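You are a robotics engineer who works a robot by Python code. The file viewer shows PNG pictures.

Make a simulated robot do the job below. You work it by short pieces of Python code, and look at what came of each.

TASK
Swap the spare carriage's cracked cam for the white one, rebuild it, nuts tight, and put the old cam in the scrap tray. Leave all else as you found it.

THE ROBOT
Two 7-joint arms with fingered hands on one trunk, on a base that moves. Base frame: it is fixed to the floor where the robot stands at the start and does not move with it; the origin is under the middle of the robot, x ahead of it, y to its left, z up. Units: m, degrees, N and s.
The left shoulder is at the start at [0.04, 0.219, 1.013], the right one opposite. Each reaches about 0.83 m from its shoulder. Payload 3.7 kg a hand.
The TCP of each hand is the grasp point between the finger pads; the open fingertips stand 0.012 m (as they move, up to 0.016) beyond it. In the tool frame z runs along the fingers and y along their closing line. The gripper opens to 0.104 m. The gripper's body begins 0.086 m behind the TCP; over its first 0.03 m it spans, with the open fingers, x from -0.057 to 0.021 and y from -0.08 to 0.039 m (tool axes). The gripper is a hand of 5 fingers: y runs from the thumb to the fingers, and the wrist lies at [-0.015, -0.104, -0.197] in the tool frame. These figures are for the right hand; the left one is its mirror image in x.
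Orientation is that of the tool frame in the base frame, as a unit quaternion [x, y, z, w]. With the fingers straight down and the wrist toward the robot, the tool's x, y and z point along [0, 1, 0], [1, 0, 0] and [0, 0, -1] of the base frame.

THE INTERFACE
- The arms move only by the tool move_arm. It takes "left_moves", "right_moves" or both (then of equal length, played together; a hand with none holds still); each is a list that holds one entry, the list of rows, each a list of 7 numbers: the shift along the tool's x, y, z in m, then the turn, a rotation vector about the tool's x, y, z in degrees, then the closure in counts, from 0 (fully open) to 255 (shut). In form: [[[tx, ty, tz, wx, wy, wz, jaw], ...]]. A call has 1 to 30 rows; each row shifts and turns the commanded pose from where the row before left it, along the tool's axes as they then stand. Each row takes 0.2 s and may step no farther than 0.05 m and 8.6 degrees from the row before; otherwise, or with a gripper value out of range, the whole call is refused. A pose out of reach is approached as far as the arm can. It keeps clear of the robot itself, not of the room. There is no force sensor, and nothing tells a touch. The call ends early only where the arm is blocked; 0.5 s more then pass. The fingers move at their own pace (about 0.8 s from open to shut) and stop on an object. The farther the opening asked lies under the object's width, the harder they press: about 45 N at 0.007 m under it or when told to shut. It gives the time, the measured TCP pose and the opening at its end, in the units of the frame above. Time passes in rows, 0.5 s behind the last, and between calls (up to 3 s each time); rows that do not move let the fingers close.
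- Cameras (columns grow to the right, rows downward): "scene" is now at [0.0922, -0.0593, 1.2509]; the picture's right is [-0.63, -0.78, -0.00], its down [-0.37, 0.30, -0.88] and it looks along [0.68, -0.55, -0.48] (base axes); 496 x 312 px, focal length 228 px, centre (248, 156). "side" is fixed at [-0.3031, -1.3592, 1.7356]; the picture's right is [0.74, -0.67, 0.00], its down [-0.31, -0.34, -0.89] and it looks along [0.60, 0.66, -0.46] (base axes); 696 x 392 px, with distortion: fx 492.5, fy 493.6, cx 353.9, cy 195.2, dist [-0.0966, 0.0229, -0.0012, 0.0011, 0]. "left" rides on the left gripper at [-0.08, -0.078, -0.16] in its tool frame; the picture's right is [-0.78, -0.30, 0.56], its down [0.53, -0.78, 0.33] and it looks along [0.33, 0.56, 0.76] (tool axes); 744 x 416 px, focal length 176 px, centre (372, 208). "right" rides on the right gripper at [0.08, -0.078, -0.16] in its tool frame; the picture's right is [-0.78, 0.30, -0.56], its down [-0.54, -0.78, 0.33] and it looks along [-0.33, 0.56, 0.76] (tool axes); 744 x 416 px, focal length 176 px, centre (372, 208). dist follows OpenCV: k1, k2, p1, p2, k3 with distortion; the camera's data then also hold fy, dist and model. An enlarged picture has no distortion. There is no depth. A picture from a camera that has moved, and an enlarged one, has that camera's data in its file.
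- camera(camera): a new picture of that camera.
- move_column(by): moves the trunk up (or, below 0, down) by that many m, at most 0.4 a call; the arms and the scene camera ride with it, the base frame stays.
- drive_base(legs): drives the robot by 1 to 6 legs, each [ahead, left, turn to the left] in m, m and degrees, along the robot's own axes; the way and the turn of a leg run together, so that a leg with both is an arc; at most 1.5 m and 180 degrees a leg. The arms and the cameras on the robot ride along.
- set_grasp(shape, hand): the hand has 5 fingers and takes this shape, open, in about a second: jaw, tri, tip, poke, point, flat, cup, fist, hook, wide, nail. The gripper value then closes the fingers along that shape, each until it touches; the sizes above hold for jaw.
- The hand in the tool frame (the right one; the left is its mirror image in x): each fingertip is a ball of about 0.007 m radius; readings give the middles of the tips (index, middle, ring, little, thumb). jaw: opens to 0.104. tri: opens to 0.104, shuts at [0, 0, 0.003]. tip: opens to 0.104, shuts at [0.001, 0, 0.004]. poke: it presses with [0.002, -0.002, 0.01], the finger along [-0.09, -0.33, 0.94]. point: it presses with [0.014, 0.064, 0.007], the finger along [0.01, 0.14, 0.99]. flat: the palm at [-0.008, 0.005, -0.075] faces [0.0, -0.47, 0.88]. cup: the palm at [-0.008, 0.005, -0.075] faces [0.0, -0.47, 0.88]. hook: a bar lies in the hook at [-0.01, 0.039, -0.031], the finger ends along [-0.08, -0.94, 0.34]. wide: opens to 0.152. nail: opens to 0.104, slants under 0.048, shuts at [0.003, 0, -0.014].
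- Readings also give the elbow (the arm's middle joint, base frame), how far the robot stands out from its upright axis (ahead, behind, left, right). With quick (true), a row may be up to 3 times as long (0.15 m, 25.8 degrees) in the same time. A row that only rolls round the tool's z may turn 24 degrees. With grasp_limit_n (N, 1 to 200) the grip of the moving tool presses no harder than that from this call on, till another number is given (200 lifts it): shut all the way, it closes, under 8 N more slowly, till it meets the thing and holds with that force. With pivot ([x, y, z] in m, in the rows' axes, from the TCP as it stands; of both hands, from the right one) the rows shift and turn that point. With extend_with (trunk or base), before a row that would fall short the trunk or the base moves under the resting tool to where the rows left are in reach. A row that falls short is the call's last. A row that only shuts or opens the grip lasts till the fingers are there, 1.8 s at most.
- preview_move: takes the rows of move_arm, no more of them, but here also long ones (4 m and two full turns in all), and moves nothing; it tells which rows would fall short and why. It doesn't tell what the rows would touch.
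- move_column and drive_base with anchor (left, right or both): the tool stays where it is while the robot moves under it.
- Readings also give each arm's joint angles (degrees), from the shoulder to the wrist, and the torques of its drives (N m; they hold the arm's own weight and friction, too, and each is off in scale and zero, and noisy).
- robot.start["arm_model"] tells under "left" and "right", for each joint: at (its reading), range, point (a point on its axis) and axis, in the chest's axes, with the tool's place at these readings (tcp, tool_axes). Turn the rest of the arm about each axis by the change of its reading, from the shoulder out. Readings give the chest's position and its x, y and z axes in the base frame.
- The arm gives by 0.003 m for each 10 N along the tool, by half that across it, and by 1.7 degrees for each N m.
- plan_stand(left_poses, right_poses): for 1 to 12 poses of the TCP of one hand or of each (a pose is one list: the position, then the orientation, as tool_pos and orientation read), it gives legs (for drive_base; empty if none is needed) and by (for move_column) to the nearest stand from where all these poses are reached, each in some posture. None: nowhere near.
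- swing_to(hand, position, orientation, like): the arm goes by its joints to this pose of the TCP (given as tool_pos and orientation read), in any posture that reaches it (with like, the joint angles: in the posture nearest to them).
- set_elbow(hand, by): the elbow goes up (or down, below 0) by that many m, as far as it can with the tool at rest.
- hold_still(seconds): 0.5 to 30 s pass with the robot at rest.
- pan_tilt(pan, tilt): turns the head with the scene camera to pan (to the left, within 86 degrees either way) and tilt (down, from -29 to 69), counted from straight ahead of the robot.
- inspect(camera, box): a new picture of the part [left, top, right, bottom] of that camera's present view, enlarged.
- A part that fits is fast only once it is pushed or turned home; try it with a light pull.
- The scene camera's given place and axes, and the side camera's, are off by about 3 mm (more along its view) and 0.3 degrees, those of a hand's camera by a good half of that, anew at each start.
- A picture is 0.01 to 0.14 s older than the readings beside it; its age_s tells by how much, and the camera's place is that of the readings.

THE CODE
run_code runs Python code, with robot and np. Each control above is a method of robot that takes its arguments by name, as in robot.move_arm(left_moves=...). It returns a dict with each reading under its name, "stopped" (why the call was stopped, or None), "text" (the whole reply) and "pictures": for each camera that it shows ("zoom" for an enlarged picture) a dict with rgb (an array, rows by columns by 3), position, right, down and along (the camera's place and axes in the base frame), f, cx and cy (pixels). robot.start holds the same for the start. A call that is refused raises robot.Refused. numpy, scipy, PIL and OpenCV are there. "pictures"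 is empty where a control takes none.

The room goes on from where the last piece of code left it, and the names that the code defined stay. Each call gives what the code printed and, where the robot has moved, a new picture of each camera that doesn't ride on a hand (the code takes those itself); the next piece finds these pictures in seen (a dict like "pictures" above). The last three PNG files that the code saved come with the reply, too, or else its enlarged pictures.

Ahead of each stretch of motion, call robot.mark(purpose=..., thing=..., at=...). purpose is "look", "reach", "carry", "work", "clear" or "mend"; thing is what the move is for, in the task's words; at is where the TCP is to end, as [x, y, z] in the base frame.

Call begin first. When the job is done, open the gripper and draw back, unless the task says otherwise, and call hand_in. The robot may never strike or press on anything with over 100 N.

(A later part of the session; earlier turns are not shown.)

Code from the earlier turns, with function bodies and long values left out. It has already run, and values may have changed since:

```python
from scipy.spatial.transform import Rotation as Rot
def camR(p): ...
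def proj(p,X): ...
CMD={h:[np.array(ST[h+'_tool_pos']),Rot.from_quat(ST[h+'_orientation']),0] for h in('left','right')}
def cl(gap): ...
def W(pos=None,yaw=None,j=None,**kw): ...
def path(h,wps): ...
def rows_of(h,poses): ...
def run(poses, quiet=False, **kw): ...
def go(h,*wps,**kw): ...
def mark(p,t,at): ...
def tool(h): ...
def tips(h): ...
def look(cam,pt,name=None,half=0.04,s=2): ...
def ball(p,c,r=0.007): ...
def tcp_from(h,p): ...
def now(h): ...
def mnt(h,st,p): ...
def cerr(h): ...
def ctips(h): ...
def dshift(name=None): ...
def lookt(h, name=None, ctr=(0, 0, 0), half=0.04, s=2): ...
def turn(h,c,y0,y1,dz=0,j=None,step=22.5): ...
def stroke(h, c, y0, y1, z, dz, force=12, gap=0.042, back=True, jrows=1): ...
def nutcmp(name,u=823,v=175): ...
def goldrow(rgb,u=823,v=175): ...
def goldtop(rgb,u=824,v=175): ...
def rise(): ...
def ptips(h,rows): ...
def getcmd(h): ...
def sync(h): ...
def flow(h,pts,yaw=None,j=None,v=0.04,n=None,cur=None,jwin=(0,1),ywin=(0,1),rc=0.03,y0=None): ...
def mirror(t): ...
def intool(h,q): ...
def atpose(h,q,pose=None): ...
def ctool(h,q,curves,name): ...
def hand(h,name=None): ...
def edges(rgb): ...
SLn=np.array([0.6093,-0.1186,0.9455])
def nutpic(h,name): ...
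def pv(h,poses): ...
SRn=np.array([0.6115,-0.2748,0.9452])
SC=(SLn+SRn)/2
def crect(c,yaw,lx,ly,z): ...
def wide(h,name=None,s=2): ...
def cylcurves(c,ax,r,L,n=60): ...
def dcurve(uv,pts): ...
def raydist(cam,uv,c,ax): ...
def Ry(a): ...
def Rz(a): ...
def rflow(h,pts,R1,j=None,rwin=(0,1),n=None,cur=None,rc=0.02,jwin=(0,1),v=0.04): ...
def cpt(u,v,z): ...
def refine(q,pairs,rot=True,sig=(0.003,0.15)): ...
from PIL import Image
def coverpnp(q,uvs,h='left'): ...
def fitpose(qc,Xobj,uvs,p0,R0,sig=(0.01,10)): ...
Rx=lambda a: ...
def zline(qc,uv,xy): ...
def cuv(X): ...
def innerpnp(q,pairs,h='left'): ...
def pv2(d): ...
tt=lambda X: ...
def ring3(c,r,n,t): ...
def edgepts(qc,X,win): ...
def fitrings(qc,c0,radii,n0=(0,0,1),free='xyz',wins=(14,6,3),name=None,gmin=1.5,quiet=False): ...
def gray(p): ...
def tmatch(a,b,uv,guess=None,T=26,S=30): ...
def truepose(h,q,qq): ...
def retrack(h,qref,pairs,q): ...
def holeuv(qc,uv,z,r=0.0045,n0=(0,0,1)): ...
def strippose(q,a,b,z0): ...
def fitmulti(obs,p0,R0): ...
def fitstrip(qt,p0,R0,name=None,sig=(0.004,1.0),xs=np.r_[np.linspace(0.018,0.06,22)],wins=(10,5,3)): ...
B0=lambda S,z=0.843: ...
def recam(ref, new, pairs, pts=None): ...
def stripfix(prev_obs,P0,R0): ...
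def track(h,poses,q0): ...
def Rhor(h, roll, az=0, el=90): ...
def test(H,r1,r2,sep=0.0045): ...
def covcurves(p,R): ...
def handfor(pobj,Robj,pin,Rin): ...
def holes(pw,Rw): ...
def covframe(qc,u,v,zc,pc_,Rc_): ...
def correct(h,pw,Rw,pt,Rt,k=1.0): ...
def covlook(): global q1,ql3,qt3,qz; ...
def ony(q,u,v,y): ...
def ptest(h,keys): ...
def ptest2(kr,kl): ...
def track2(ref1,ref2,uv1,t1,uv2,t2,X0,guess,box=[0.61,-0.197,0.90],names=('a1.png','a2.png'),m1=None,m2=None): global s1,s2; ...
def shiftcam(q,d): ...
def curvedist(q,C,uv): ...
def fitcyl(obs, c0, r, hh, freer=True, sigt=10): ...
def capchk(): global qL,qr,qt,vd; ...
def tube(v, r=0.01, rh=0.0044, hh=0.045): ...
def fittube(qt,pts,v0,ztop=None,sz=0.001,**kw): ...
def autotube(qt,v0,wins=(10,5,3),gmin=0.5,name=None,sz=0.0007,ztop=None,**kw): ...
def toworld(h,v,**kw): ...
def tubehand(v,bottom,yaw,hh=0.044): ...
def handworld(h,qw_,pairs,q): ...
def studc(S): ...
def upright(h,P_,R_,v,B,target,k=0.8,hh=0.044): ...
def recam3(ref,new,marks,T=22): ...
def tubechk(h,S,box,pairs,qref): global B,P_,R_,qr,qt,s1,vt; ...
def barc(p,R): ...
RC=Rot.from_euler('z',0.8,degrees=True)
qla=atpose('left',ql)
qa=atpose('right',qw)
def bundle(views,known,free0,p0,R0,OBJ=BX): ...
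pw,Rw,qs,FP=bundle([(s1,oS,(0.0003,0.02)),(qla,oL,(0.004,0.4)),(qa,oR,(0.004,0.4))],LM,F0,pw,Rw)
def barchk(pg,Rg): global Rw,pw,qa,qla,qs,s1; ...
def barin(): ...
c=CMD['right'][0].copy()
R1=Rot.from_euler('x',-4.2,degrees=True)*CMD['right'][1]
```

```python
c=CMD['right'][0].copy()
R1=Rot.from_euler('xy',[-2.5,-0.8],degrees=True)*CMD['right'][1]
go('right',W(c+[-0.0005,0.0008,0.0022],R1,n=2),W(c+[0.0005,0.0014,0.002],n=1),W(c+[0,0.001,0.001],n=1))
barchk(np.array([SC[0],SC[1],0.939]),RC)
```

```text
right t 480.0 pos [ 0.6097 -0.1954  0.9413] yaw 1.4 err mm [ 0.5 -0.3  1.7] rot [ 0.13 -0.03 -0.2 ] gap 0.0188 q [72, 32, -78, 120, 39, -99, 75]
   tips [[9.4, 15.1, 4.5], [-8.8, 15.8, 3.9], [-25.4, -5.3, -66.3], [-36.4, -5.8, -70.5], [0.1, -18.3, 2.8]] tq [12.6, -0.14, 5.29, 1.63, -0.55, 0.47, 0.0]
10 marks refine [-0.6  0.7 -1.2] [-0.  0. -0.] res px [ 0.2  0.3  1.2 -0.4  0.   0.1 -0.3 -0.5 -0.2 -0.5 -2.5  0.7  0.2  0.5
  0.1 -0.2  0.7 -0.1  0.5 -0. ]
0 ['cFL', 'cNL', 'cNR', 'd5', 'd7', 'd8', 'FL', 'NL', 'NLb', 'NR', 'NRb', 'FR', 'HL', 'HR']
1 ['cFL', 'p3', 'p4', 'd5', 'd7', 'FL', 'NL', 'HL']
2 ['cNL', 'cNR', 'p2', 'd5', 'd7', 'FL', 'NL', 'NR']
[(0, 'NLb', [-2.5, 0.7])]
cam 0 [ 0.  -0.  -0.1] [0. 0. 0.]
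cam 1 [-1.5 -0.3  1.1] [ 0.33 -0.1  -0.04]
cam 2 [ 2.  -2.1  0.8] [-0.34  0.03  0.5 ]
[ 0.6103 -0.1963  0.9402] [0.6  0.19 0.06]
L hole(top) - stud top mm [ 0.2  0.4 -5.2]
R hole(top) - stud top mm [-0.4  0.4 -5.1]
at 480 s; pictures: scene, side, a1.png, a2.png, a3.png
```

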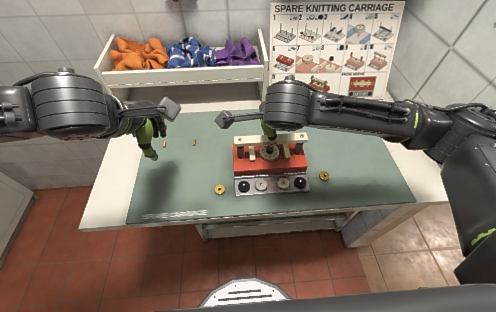

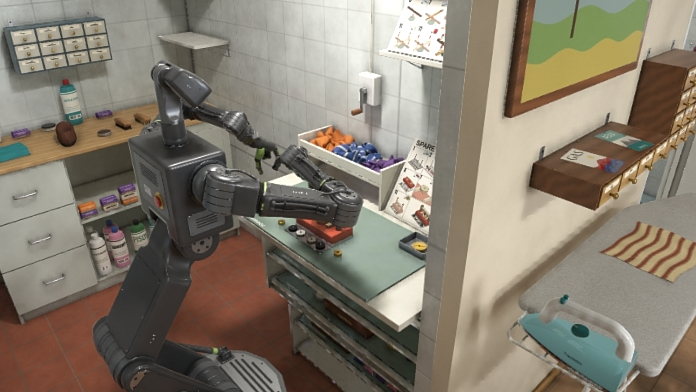

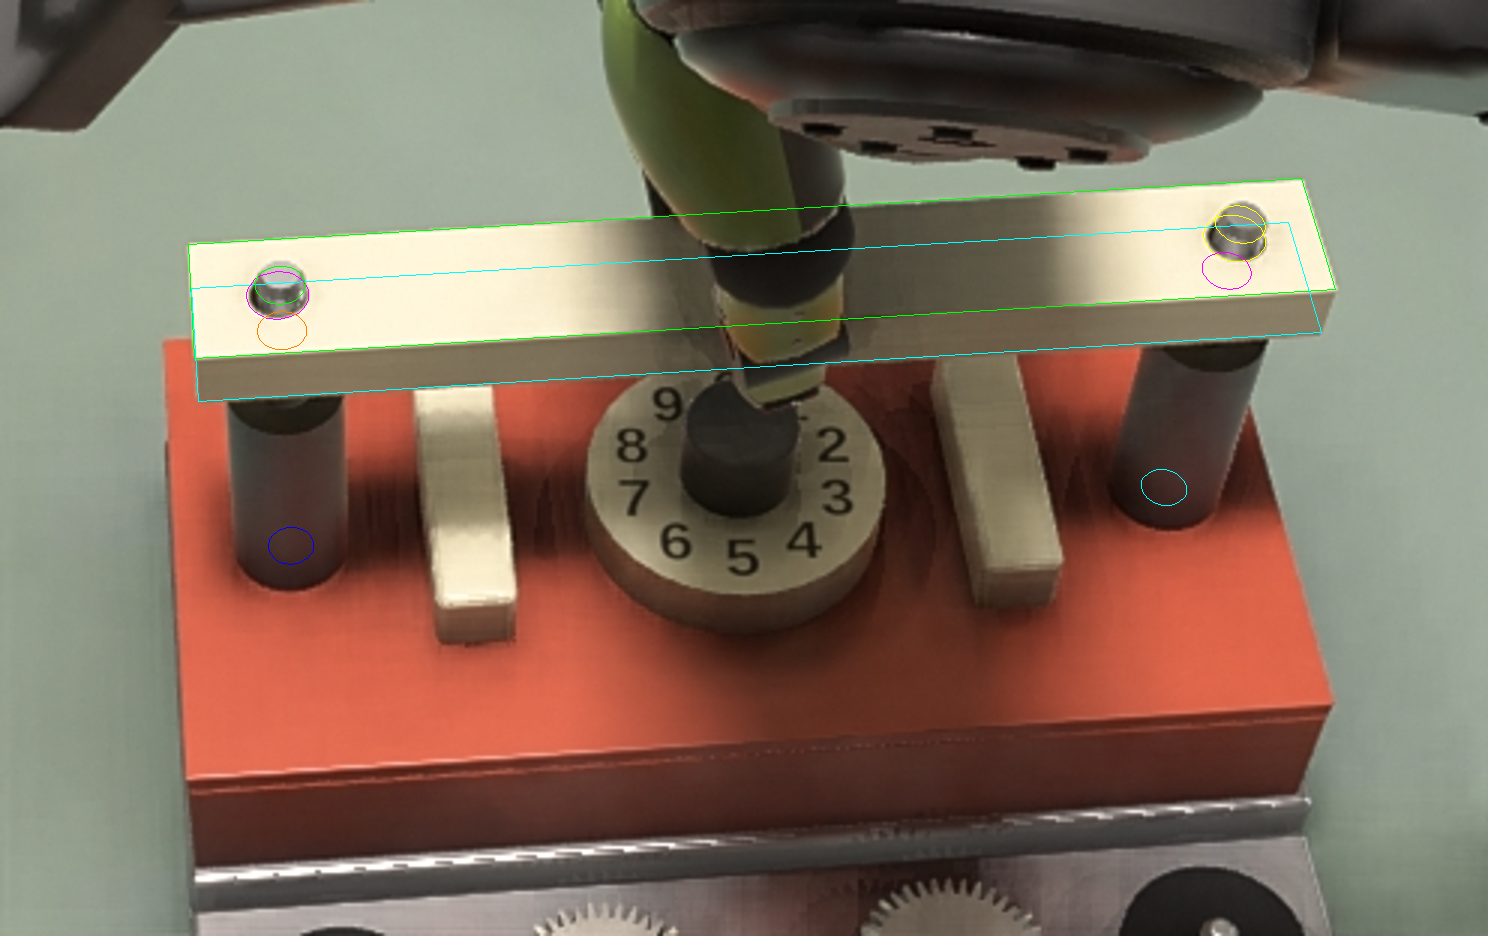

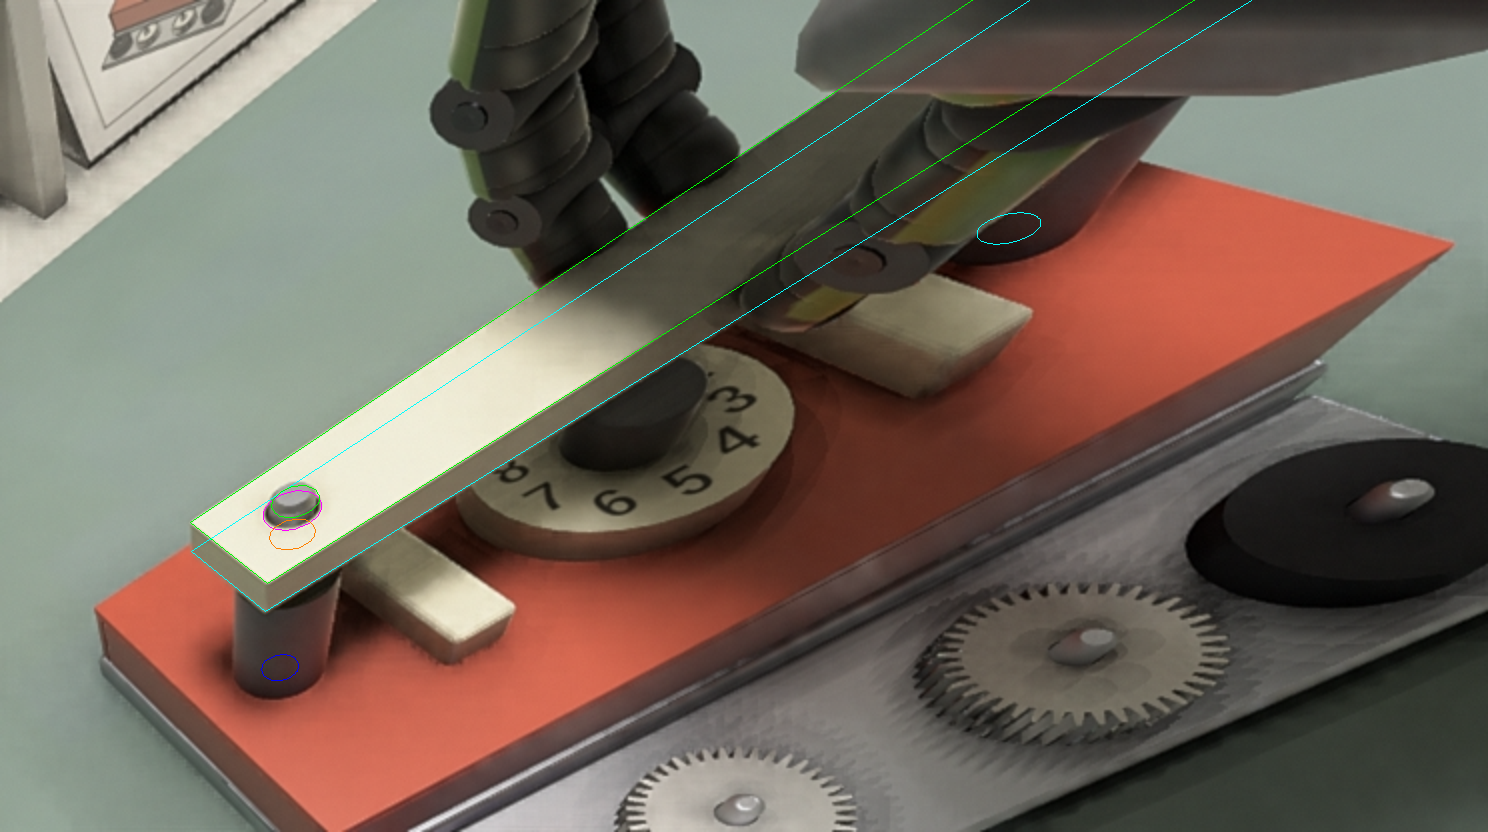

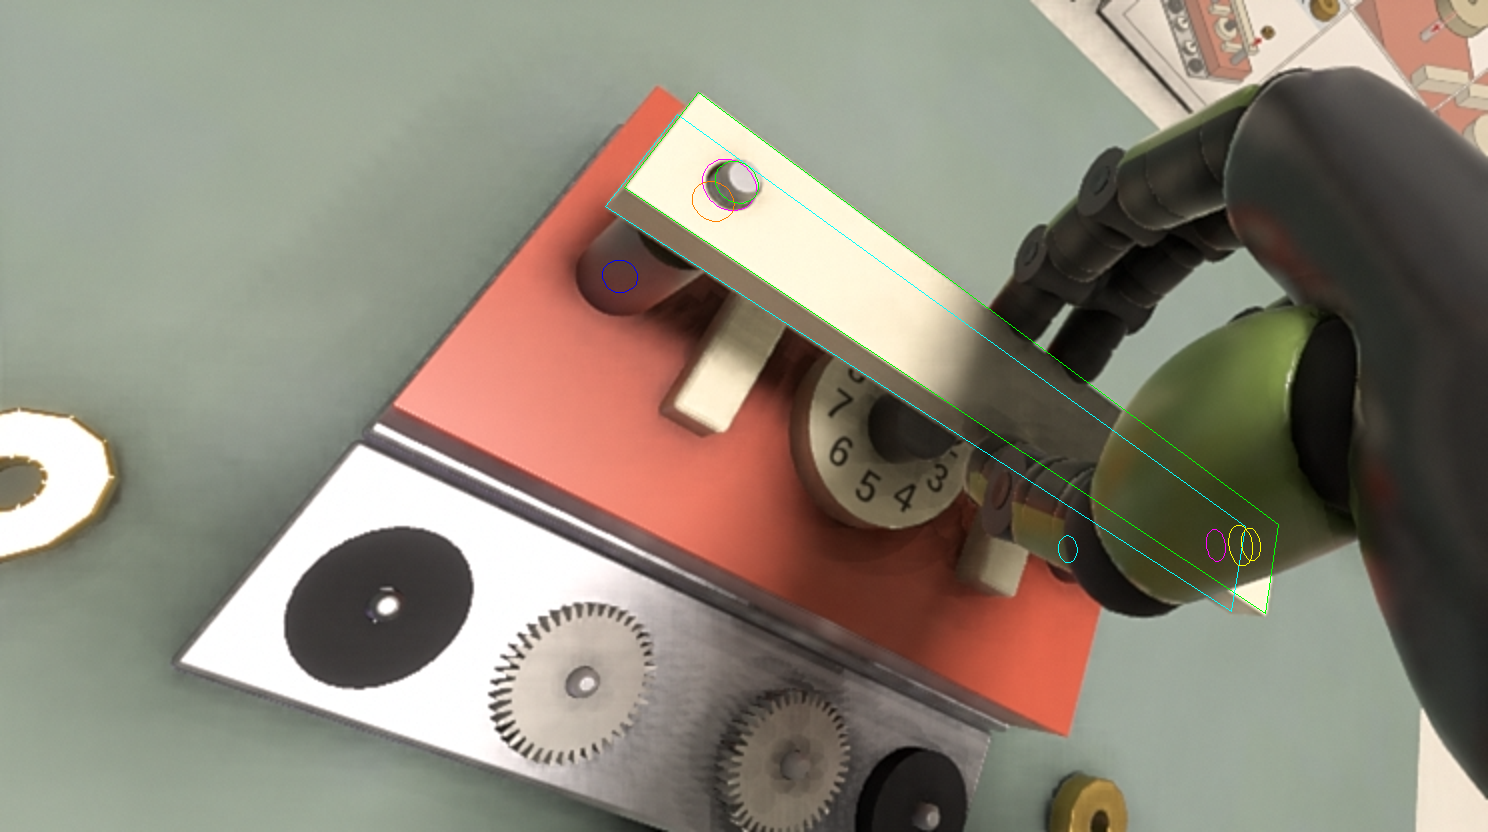

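```python
c=CMD['right'][0].copy()
R1=Rot.from_euler('z',0.3,degrees=True)*CMD['right'][1]
go('right',W(c+[0.0,-0.0005,-0.0005],R1,n=1),W(c+[0.0,-0.001,-0.0015],n=2),W(c+[0,-0.001,-0.003],n=1))
barchk(np.array([SC[0],SC[1],0.938]),RC)
```

```text
right t 481.2 pos [ 0.6099 -0.1967  0.9375] yaw 1.8 err mm [ 0.7 -0.6  0.9] rot [ 0.13  0.15 -0.18] gap 0.0188 q [72, 32, -78, 120, 39, -99, 75]
   tips [[9.4, 15.1, 4.5], [-8.8, 15.8, 3.9], [-25.4, -5.3, -66.3], [-36.4, -5.8, -70.5], [2.0, -17.8, 3.0]] tq [12.38, -0.49, 5.29, 1.26, -0.53, 0.21, 0.04]
11 marks refine [-0.7  0.6 -1.8] [-0.01  0.   -0.02] res px [-0.3 -0.9  0.2  0.4  0.3 -0.2  0.   0.5 -0.3 -0.2 -0.4 -0.6 -0.2 -0.2
  0.2  0.7 -0.   0.1  0.3  0.2  0.1  0.2]
0 ['cFL', 'cNL', 'cNR', 'd5', 'd7', 'd8', 'FL', 'NL', 'NLb', 'NR', 'NRb', 'FR', 'HL']
1 ['cFL', 'p3', 'p4', 'd5', 'd7', 'FL', 'NL', 'HL']
2 ['cNL', 'cNR', 'p2', 'p3', 'd5', 'd7', 'FL', 'NL', 'NR']
[(0, 'NLb', [-3.4, 0.2])]
cam 0 [-0.   0.  -0.1] [-0. -0.  0.]
cam 1 [-1.8 -0.3  1.4] [ 0.25 -0.08 -0.06]
cam 2 [ 2.  -2.   1.1] [-0.26 -0.1   0.46]
[ 0.6104 -0.1968  0.937 ] [0.74 0.82 2.63]
L hole(top) - stud top mm [ 0.1 -0.2 -4.9]
R hole(top) - stud top mm [ -0.1  -0.1 -11.8]
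at 481 s; pictures: scene, side, a1.png, a2.png, a3.png
```

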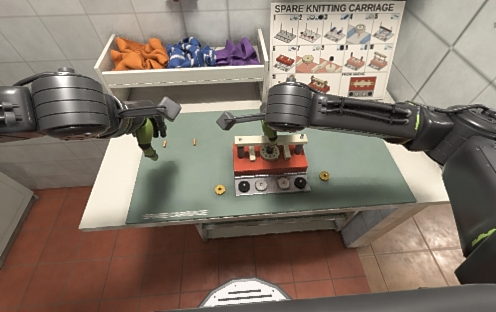

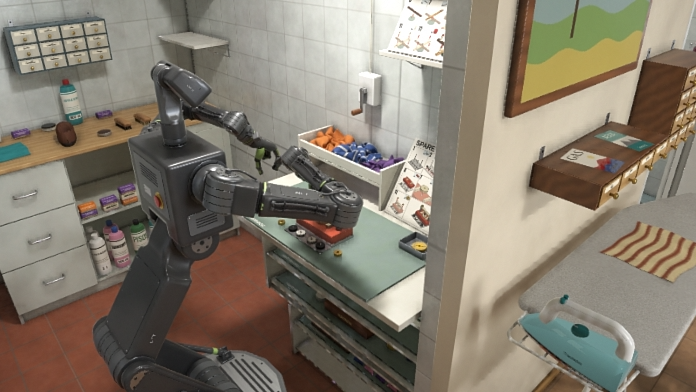

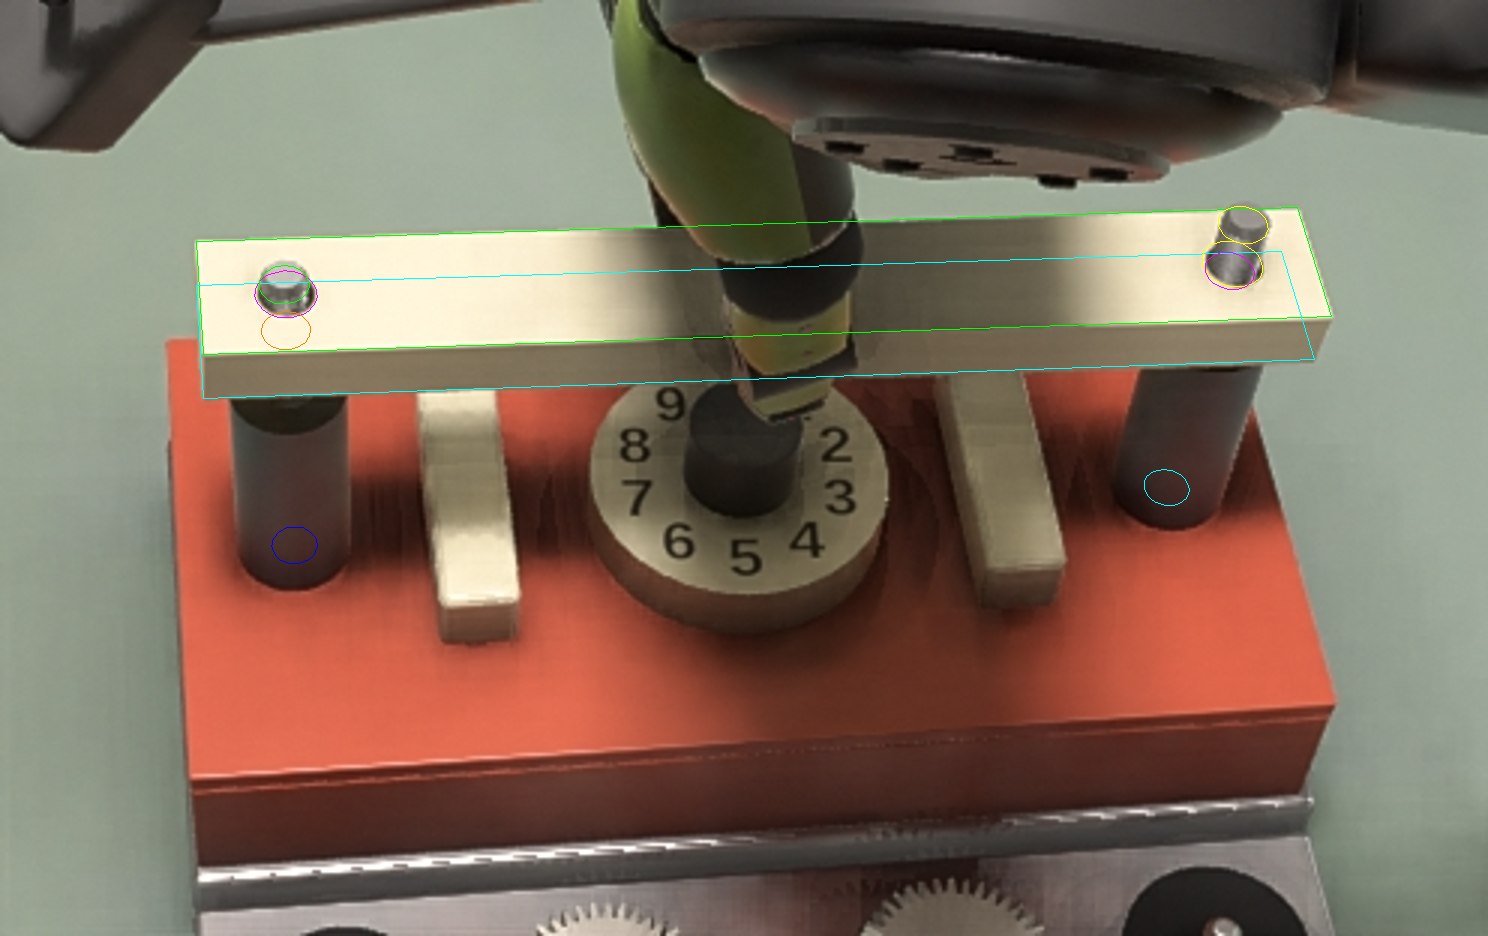

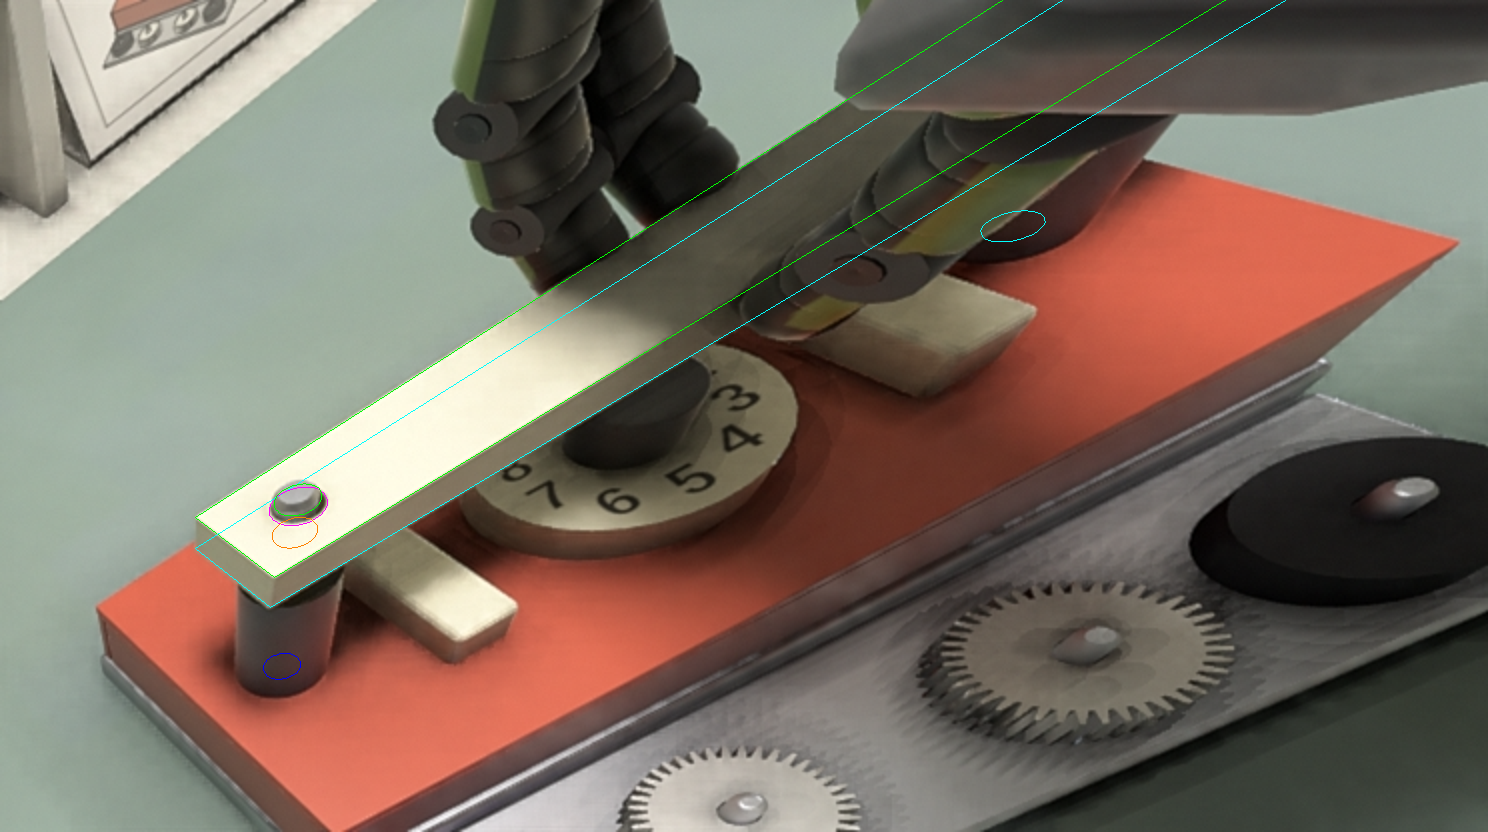

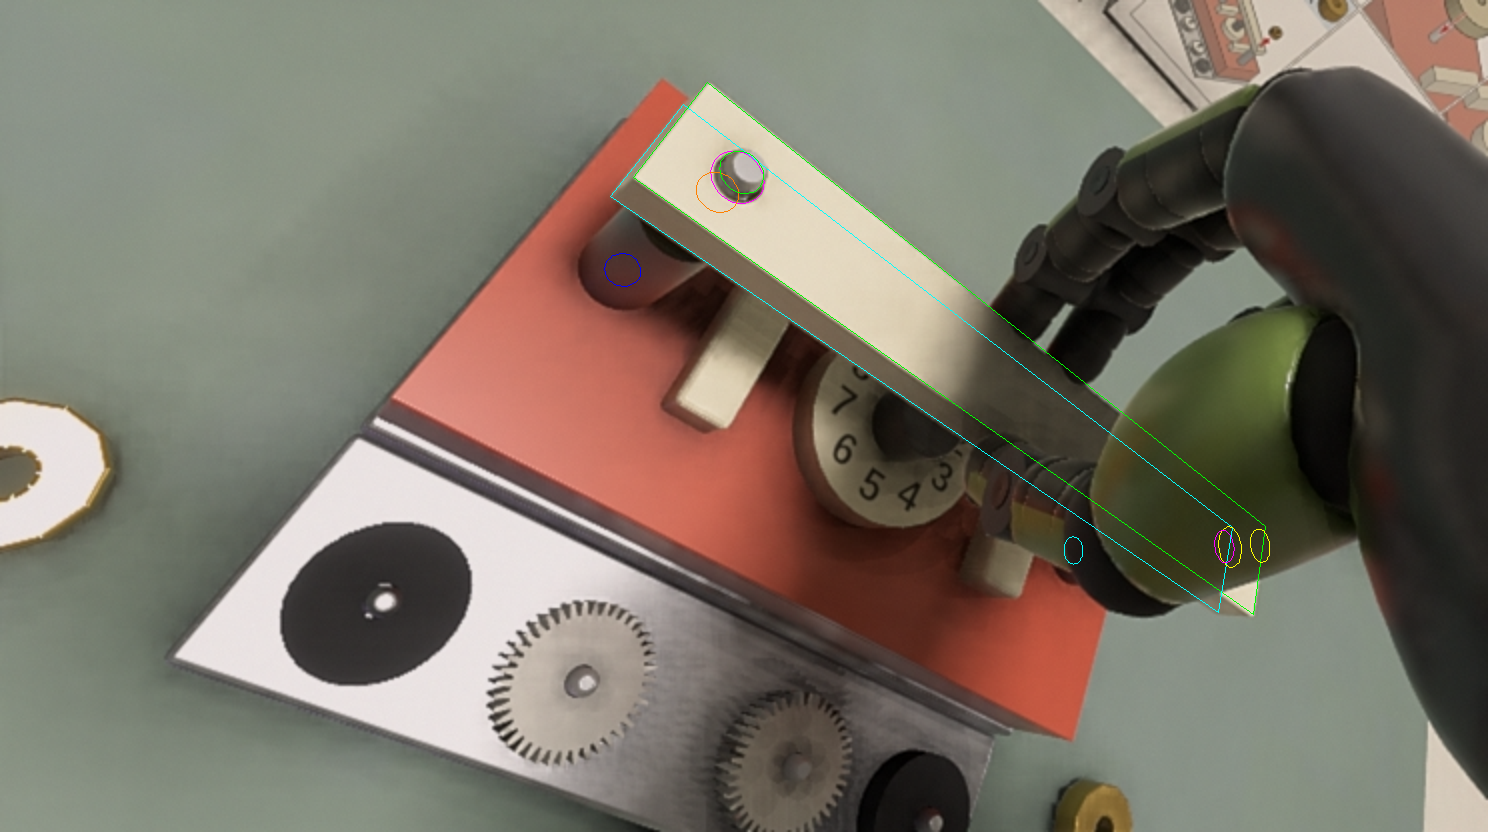

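```python
def holeoff(names=True):
    out=[]
    for h,nm in (('right','a1.png'),('left','a2.png')):
        i=2 if h=='right' else 1
        q=look(h,SLn+[0,0,-0.004],None,half=0.008); q2=dict(q)
        for k in ('position','right','down','along'): q2[k]=qs[i][k]
        # keep the zoom's own view axes, shifted by the refinement
        base=[None,qla,qa][i]; dR=Rot.from_matrix(camR(qs[i]).T@camR(base))
        qq=atpose(h,q) if False else q
        out.append(q)
        im=Image.fromarray(q['rgb']); 
        c=proj(q,SLn)[0]; im.crop((int(c[0]-200),int(c[1]-130),int(c[0]+200),int(c[1]+130))).resize((1600,1040),Image.BICUBIC).save(nm); print(h,c,q['f'])
    return out
qq_=holeoff()
```

```text
right [758.88240148 392.78411834] 2091.0
left [739.37648097 392.21446779] 2091.0
at 481 s; pictures: a1.png, a2.png
```

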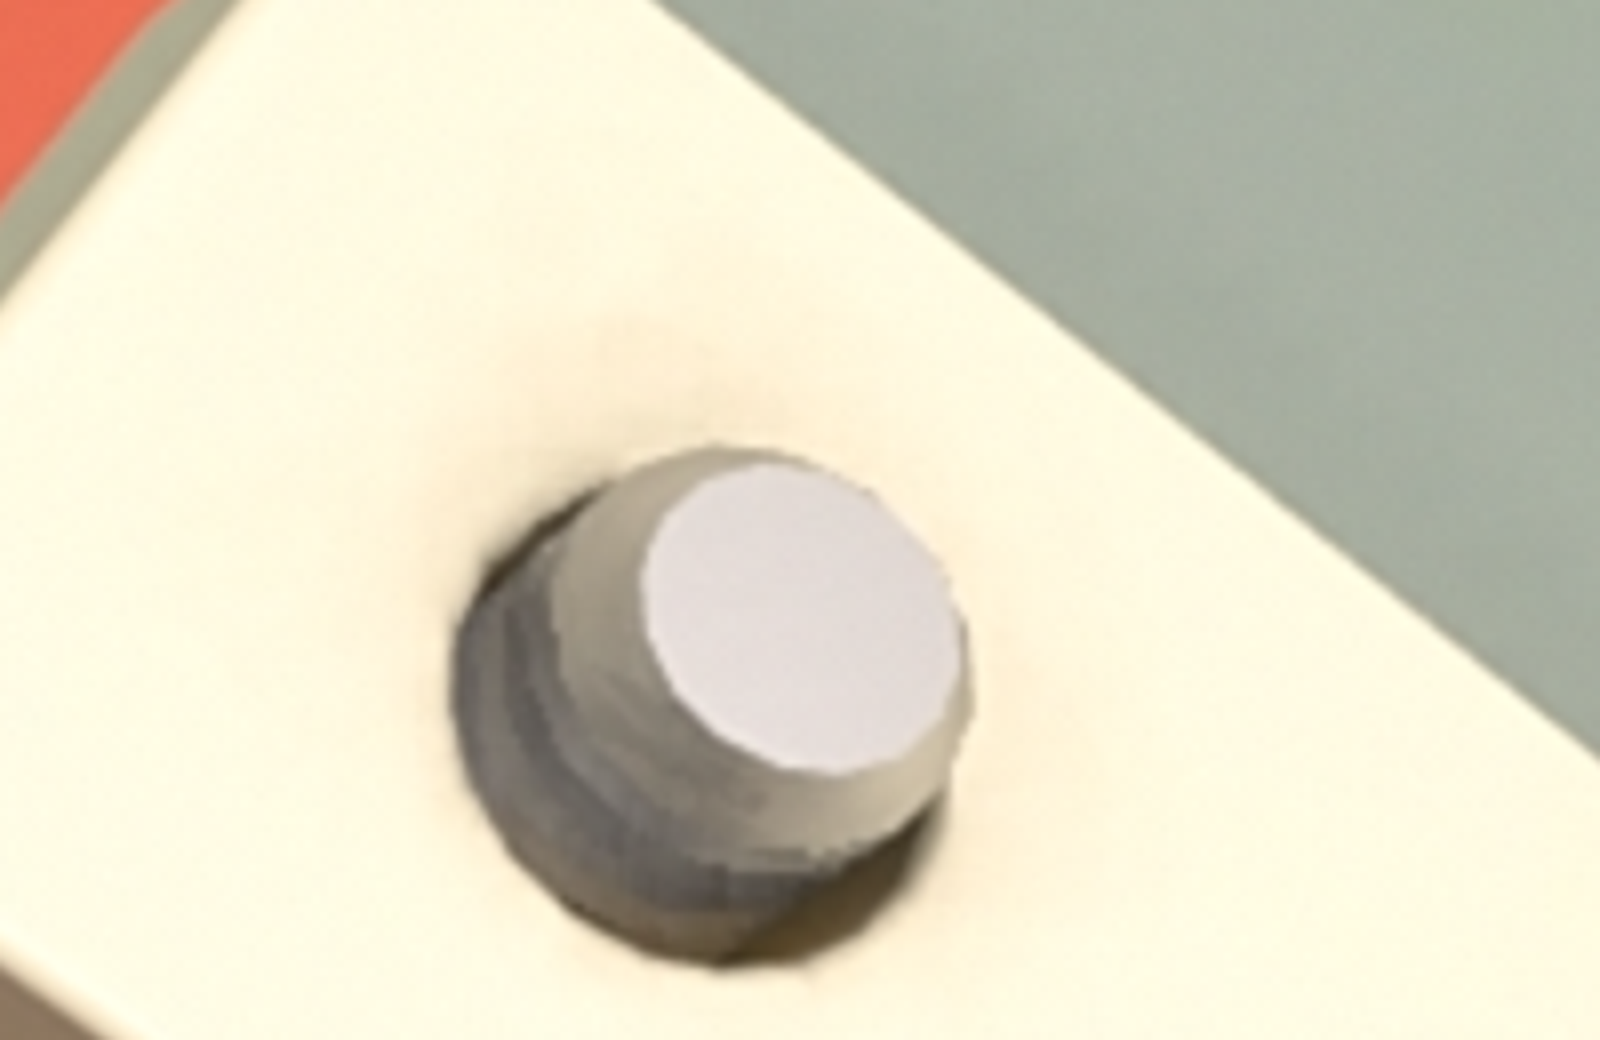

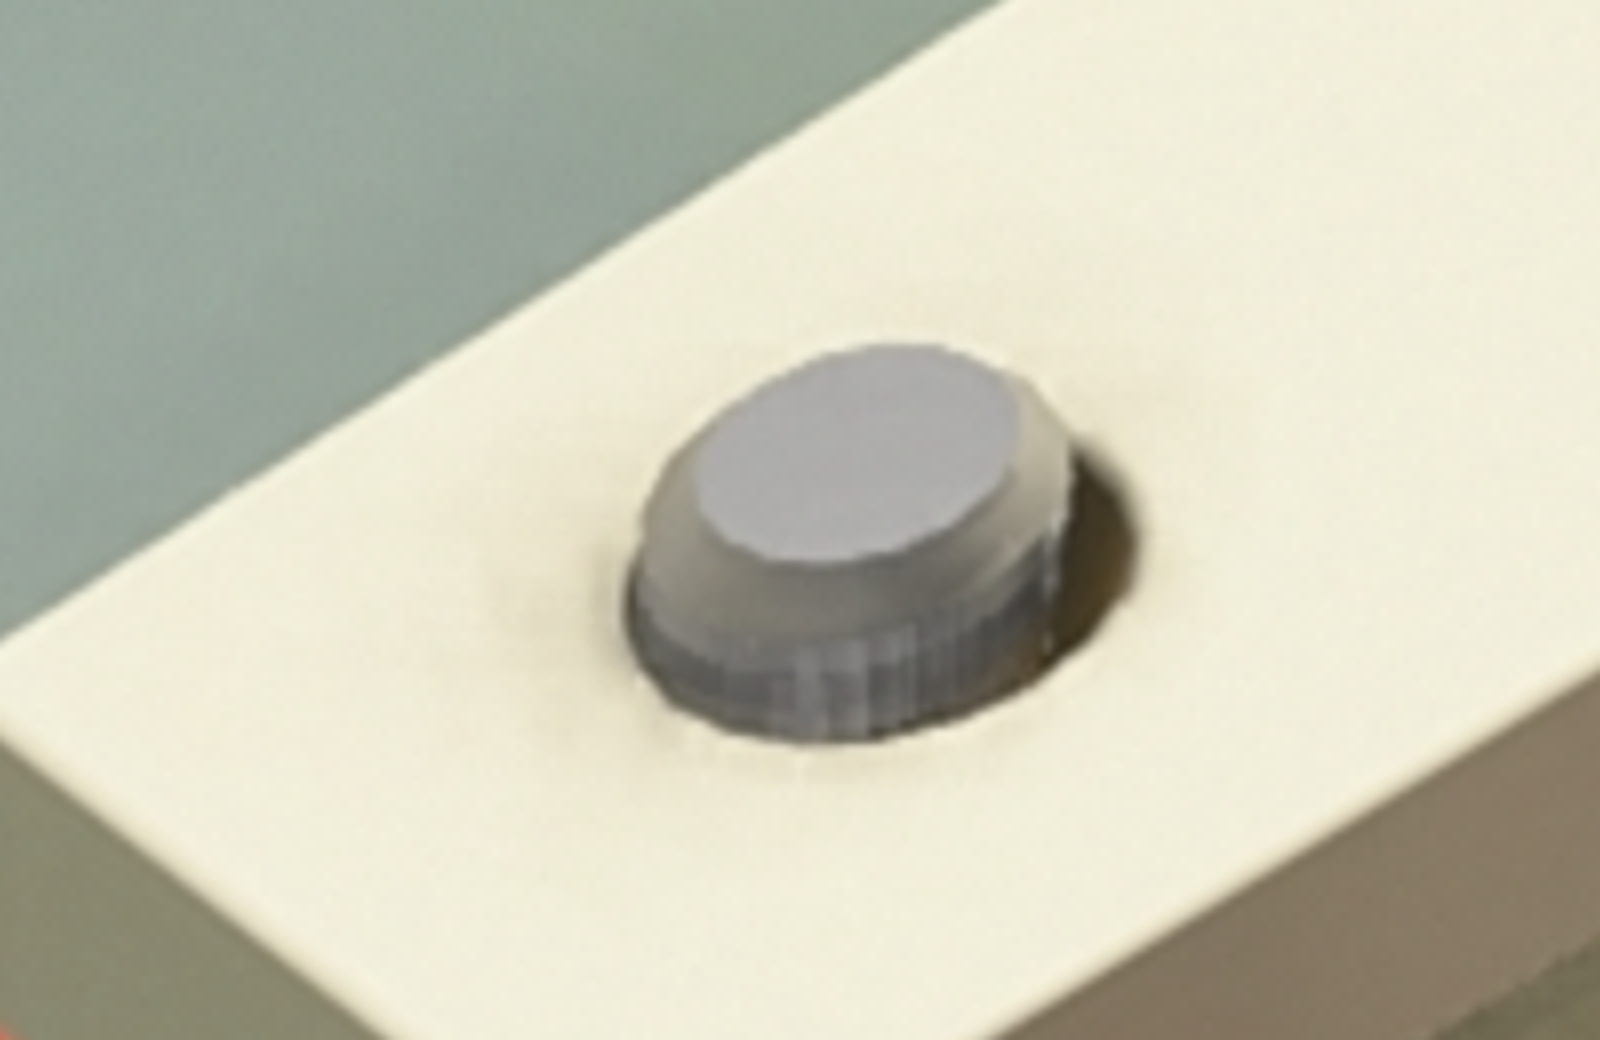

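```python
c=CMD['right'][0].copy()
R1=Rot.from_euler('z',-2.0,degrees=True)*CMD['right'][1]
go('right',W(c+[0.0003,0,0.001],R1,n=4))
barchk(np.array([SC[0],SC[1],0.938]),RC)
qq_=holeoff()
```

```text
right t 482.3 pos [ 0.6109 -0.1963  0.9388] yaw -0.4 err mm [ 1.4 -0.2  1.2] rot [ 0.07  0.09 -0.29] gap 0.0186 q [72, 31, -78, 119, 38, -100, 77]
   tips [[9.4, 15.1, 4.5], [-8.8, 15.8, 3.9], [-25.4, -5.3, -66.3], [-36.4, -5.8, -70.5], [-0.7, -17.7, 2.9]] tq [12.96, 0.6, 5.96, 1.75, -0.83, 0.02, 0.05]
11 marks refine [-0.4  0.6 -1.9] [-0.01  0.   -0.01] res px [-0.  -0.9  0.3  0.4  0.3 -0.1  0.   0.5 -0.2 -0.2 -0.4 -0.6 -0.4  0.
 -0.1  0.6  0.   0.1  0.3  0.2  0.1  0.2]
0 ['cFL', 'cNL', 'cNR', 'd5', 'd7', 'd8', 'FL', 'NL', 'NLb', 'NR', 'NRb', 'FR', 'HL']
1 ['cFL', 'p3', 'p4', 'd5', 'd7', 'FL', 'NL', 'HL']
2 ['cNL', 'cNR', 'p2', 'd5', 'd7', 'FL', 'NL', 'NR']
[(0, 'NLb', [-3.5, 0.2])]
cam 0 [-0.   0.  -0.1] [-0. -0.  0.]
cam 1 [-1.9 -0.1  1.6] [ 0.3  -0.05 -0.06]
cam 2 [ 0.8 -1.2  1.1] [-0.08  0.03  0.17]
[ 0.6105 -0.1968  0.9371] [0.6  0.81 2.37]
L hole(top) - stud top mm [ 0.4 -0.2 -5.1]
R hole(top) - stud top mm [ -0.2  -0.  -11.3]
right [758.75959847 393.26397715] 2091.0
left [742.74006382 396.42161309] 2111.2
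at 482 s; pictures: scene, side, a3.png, a1.png, a2.png
```

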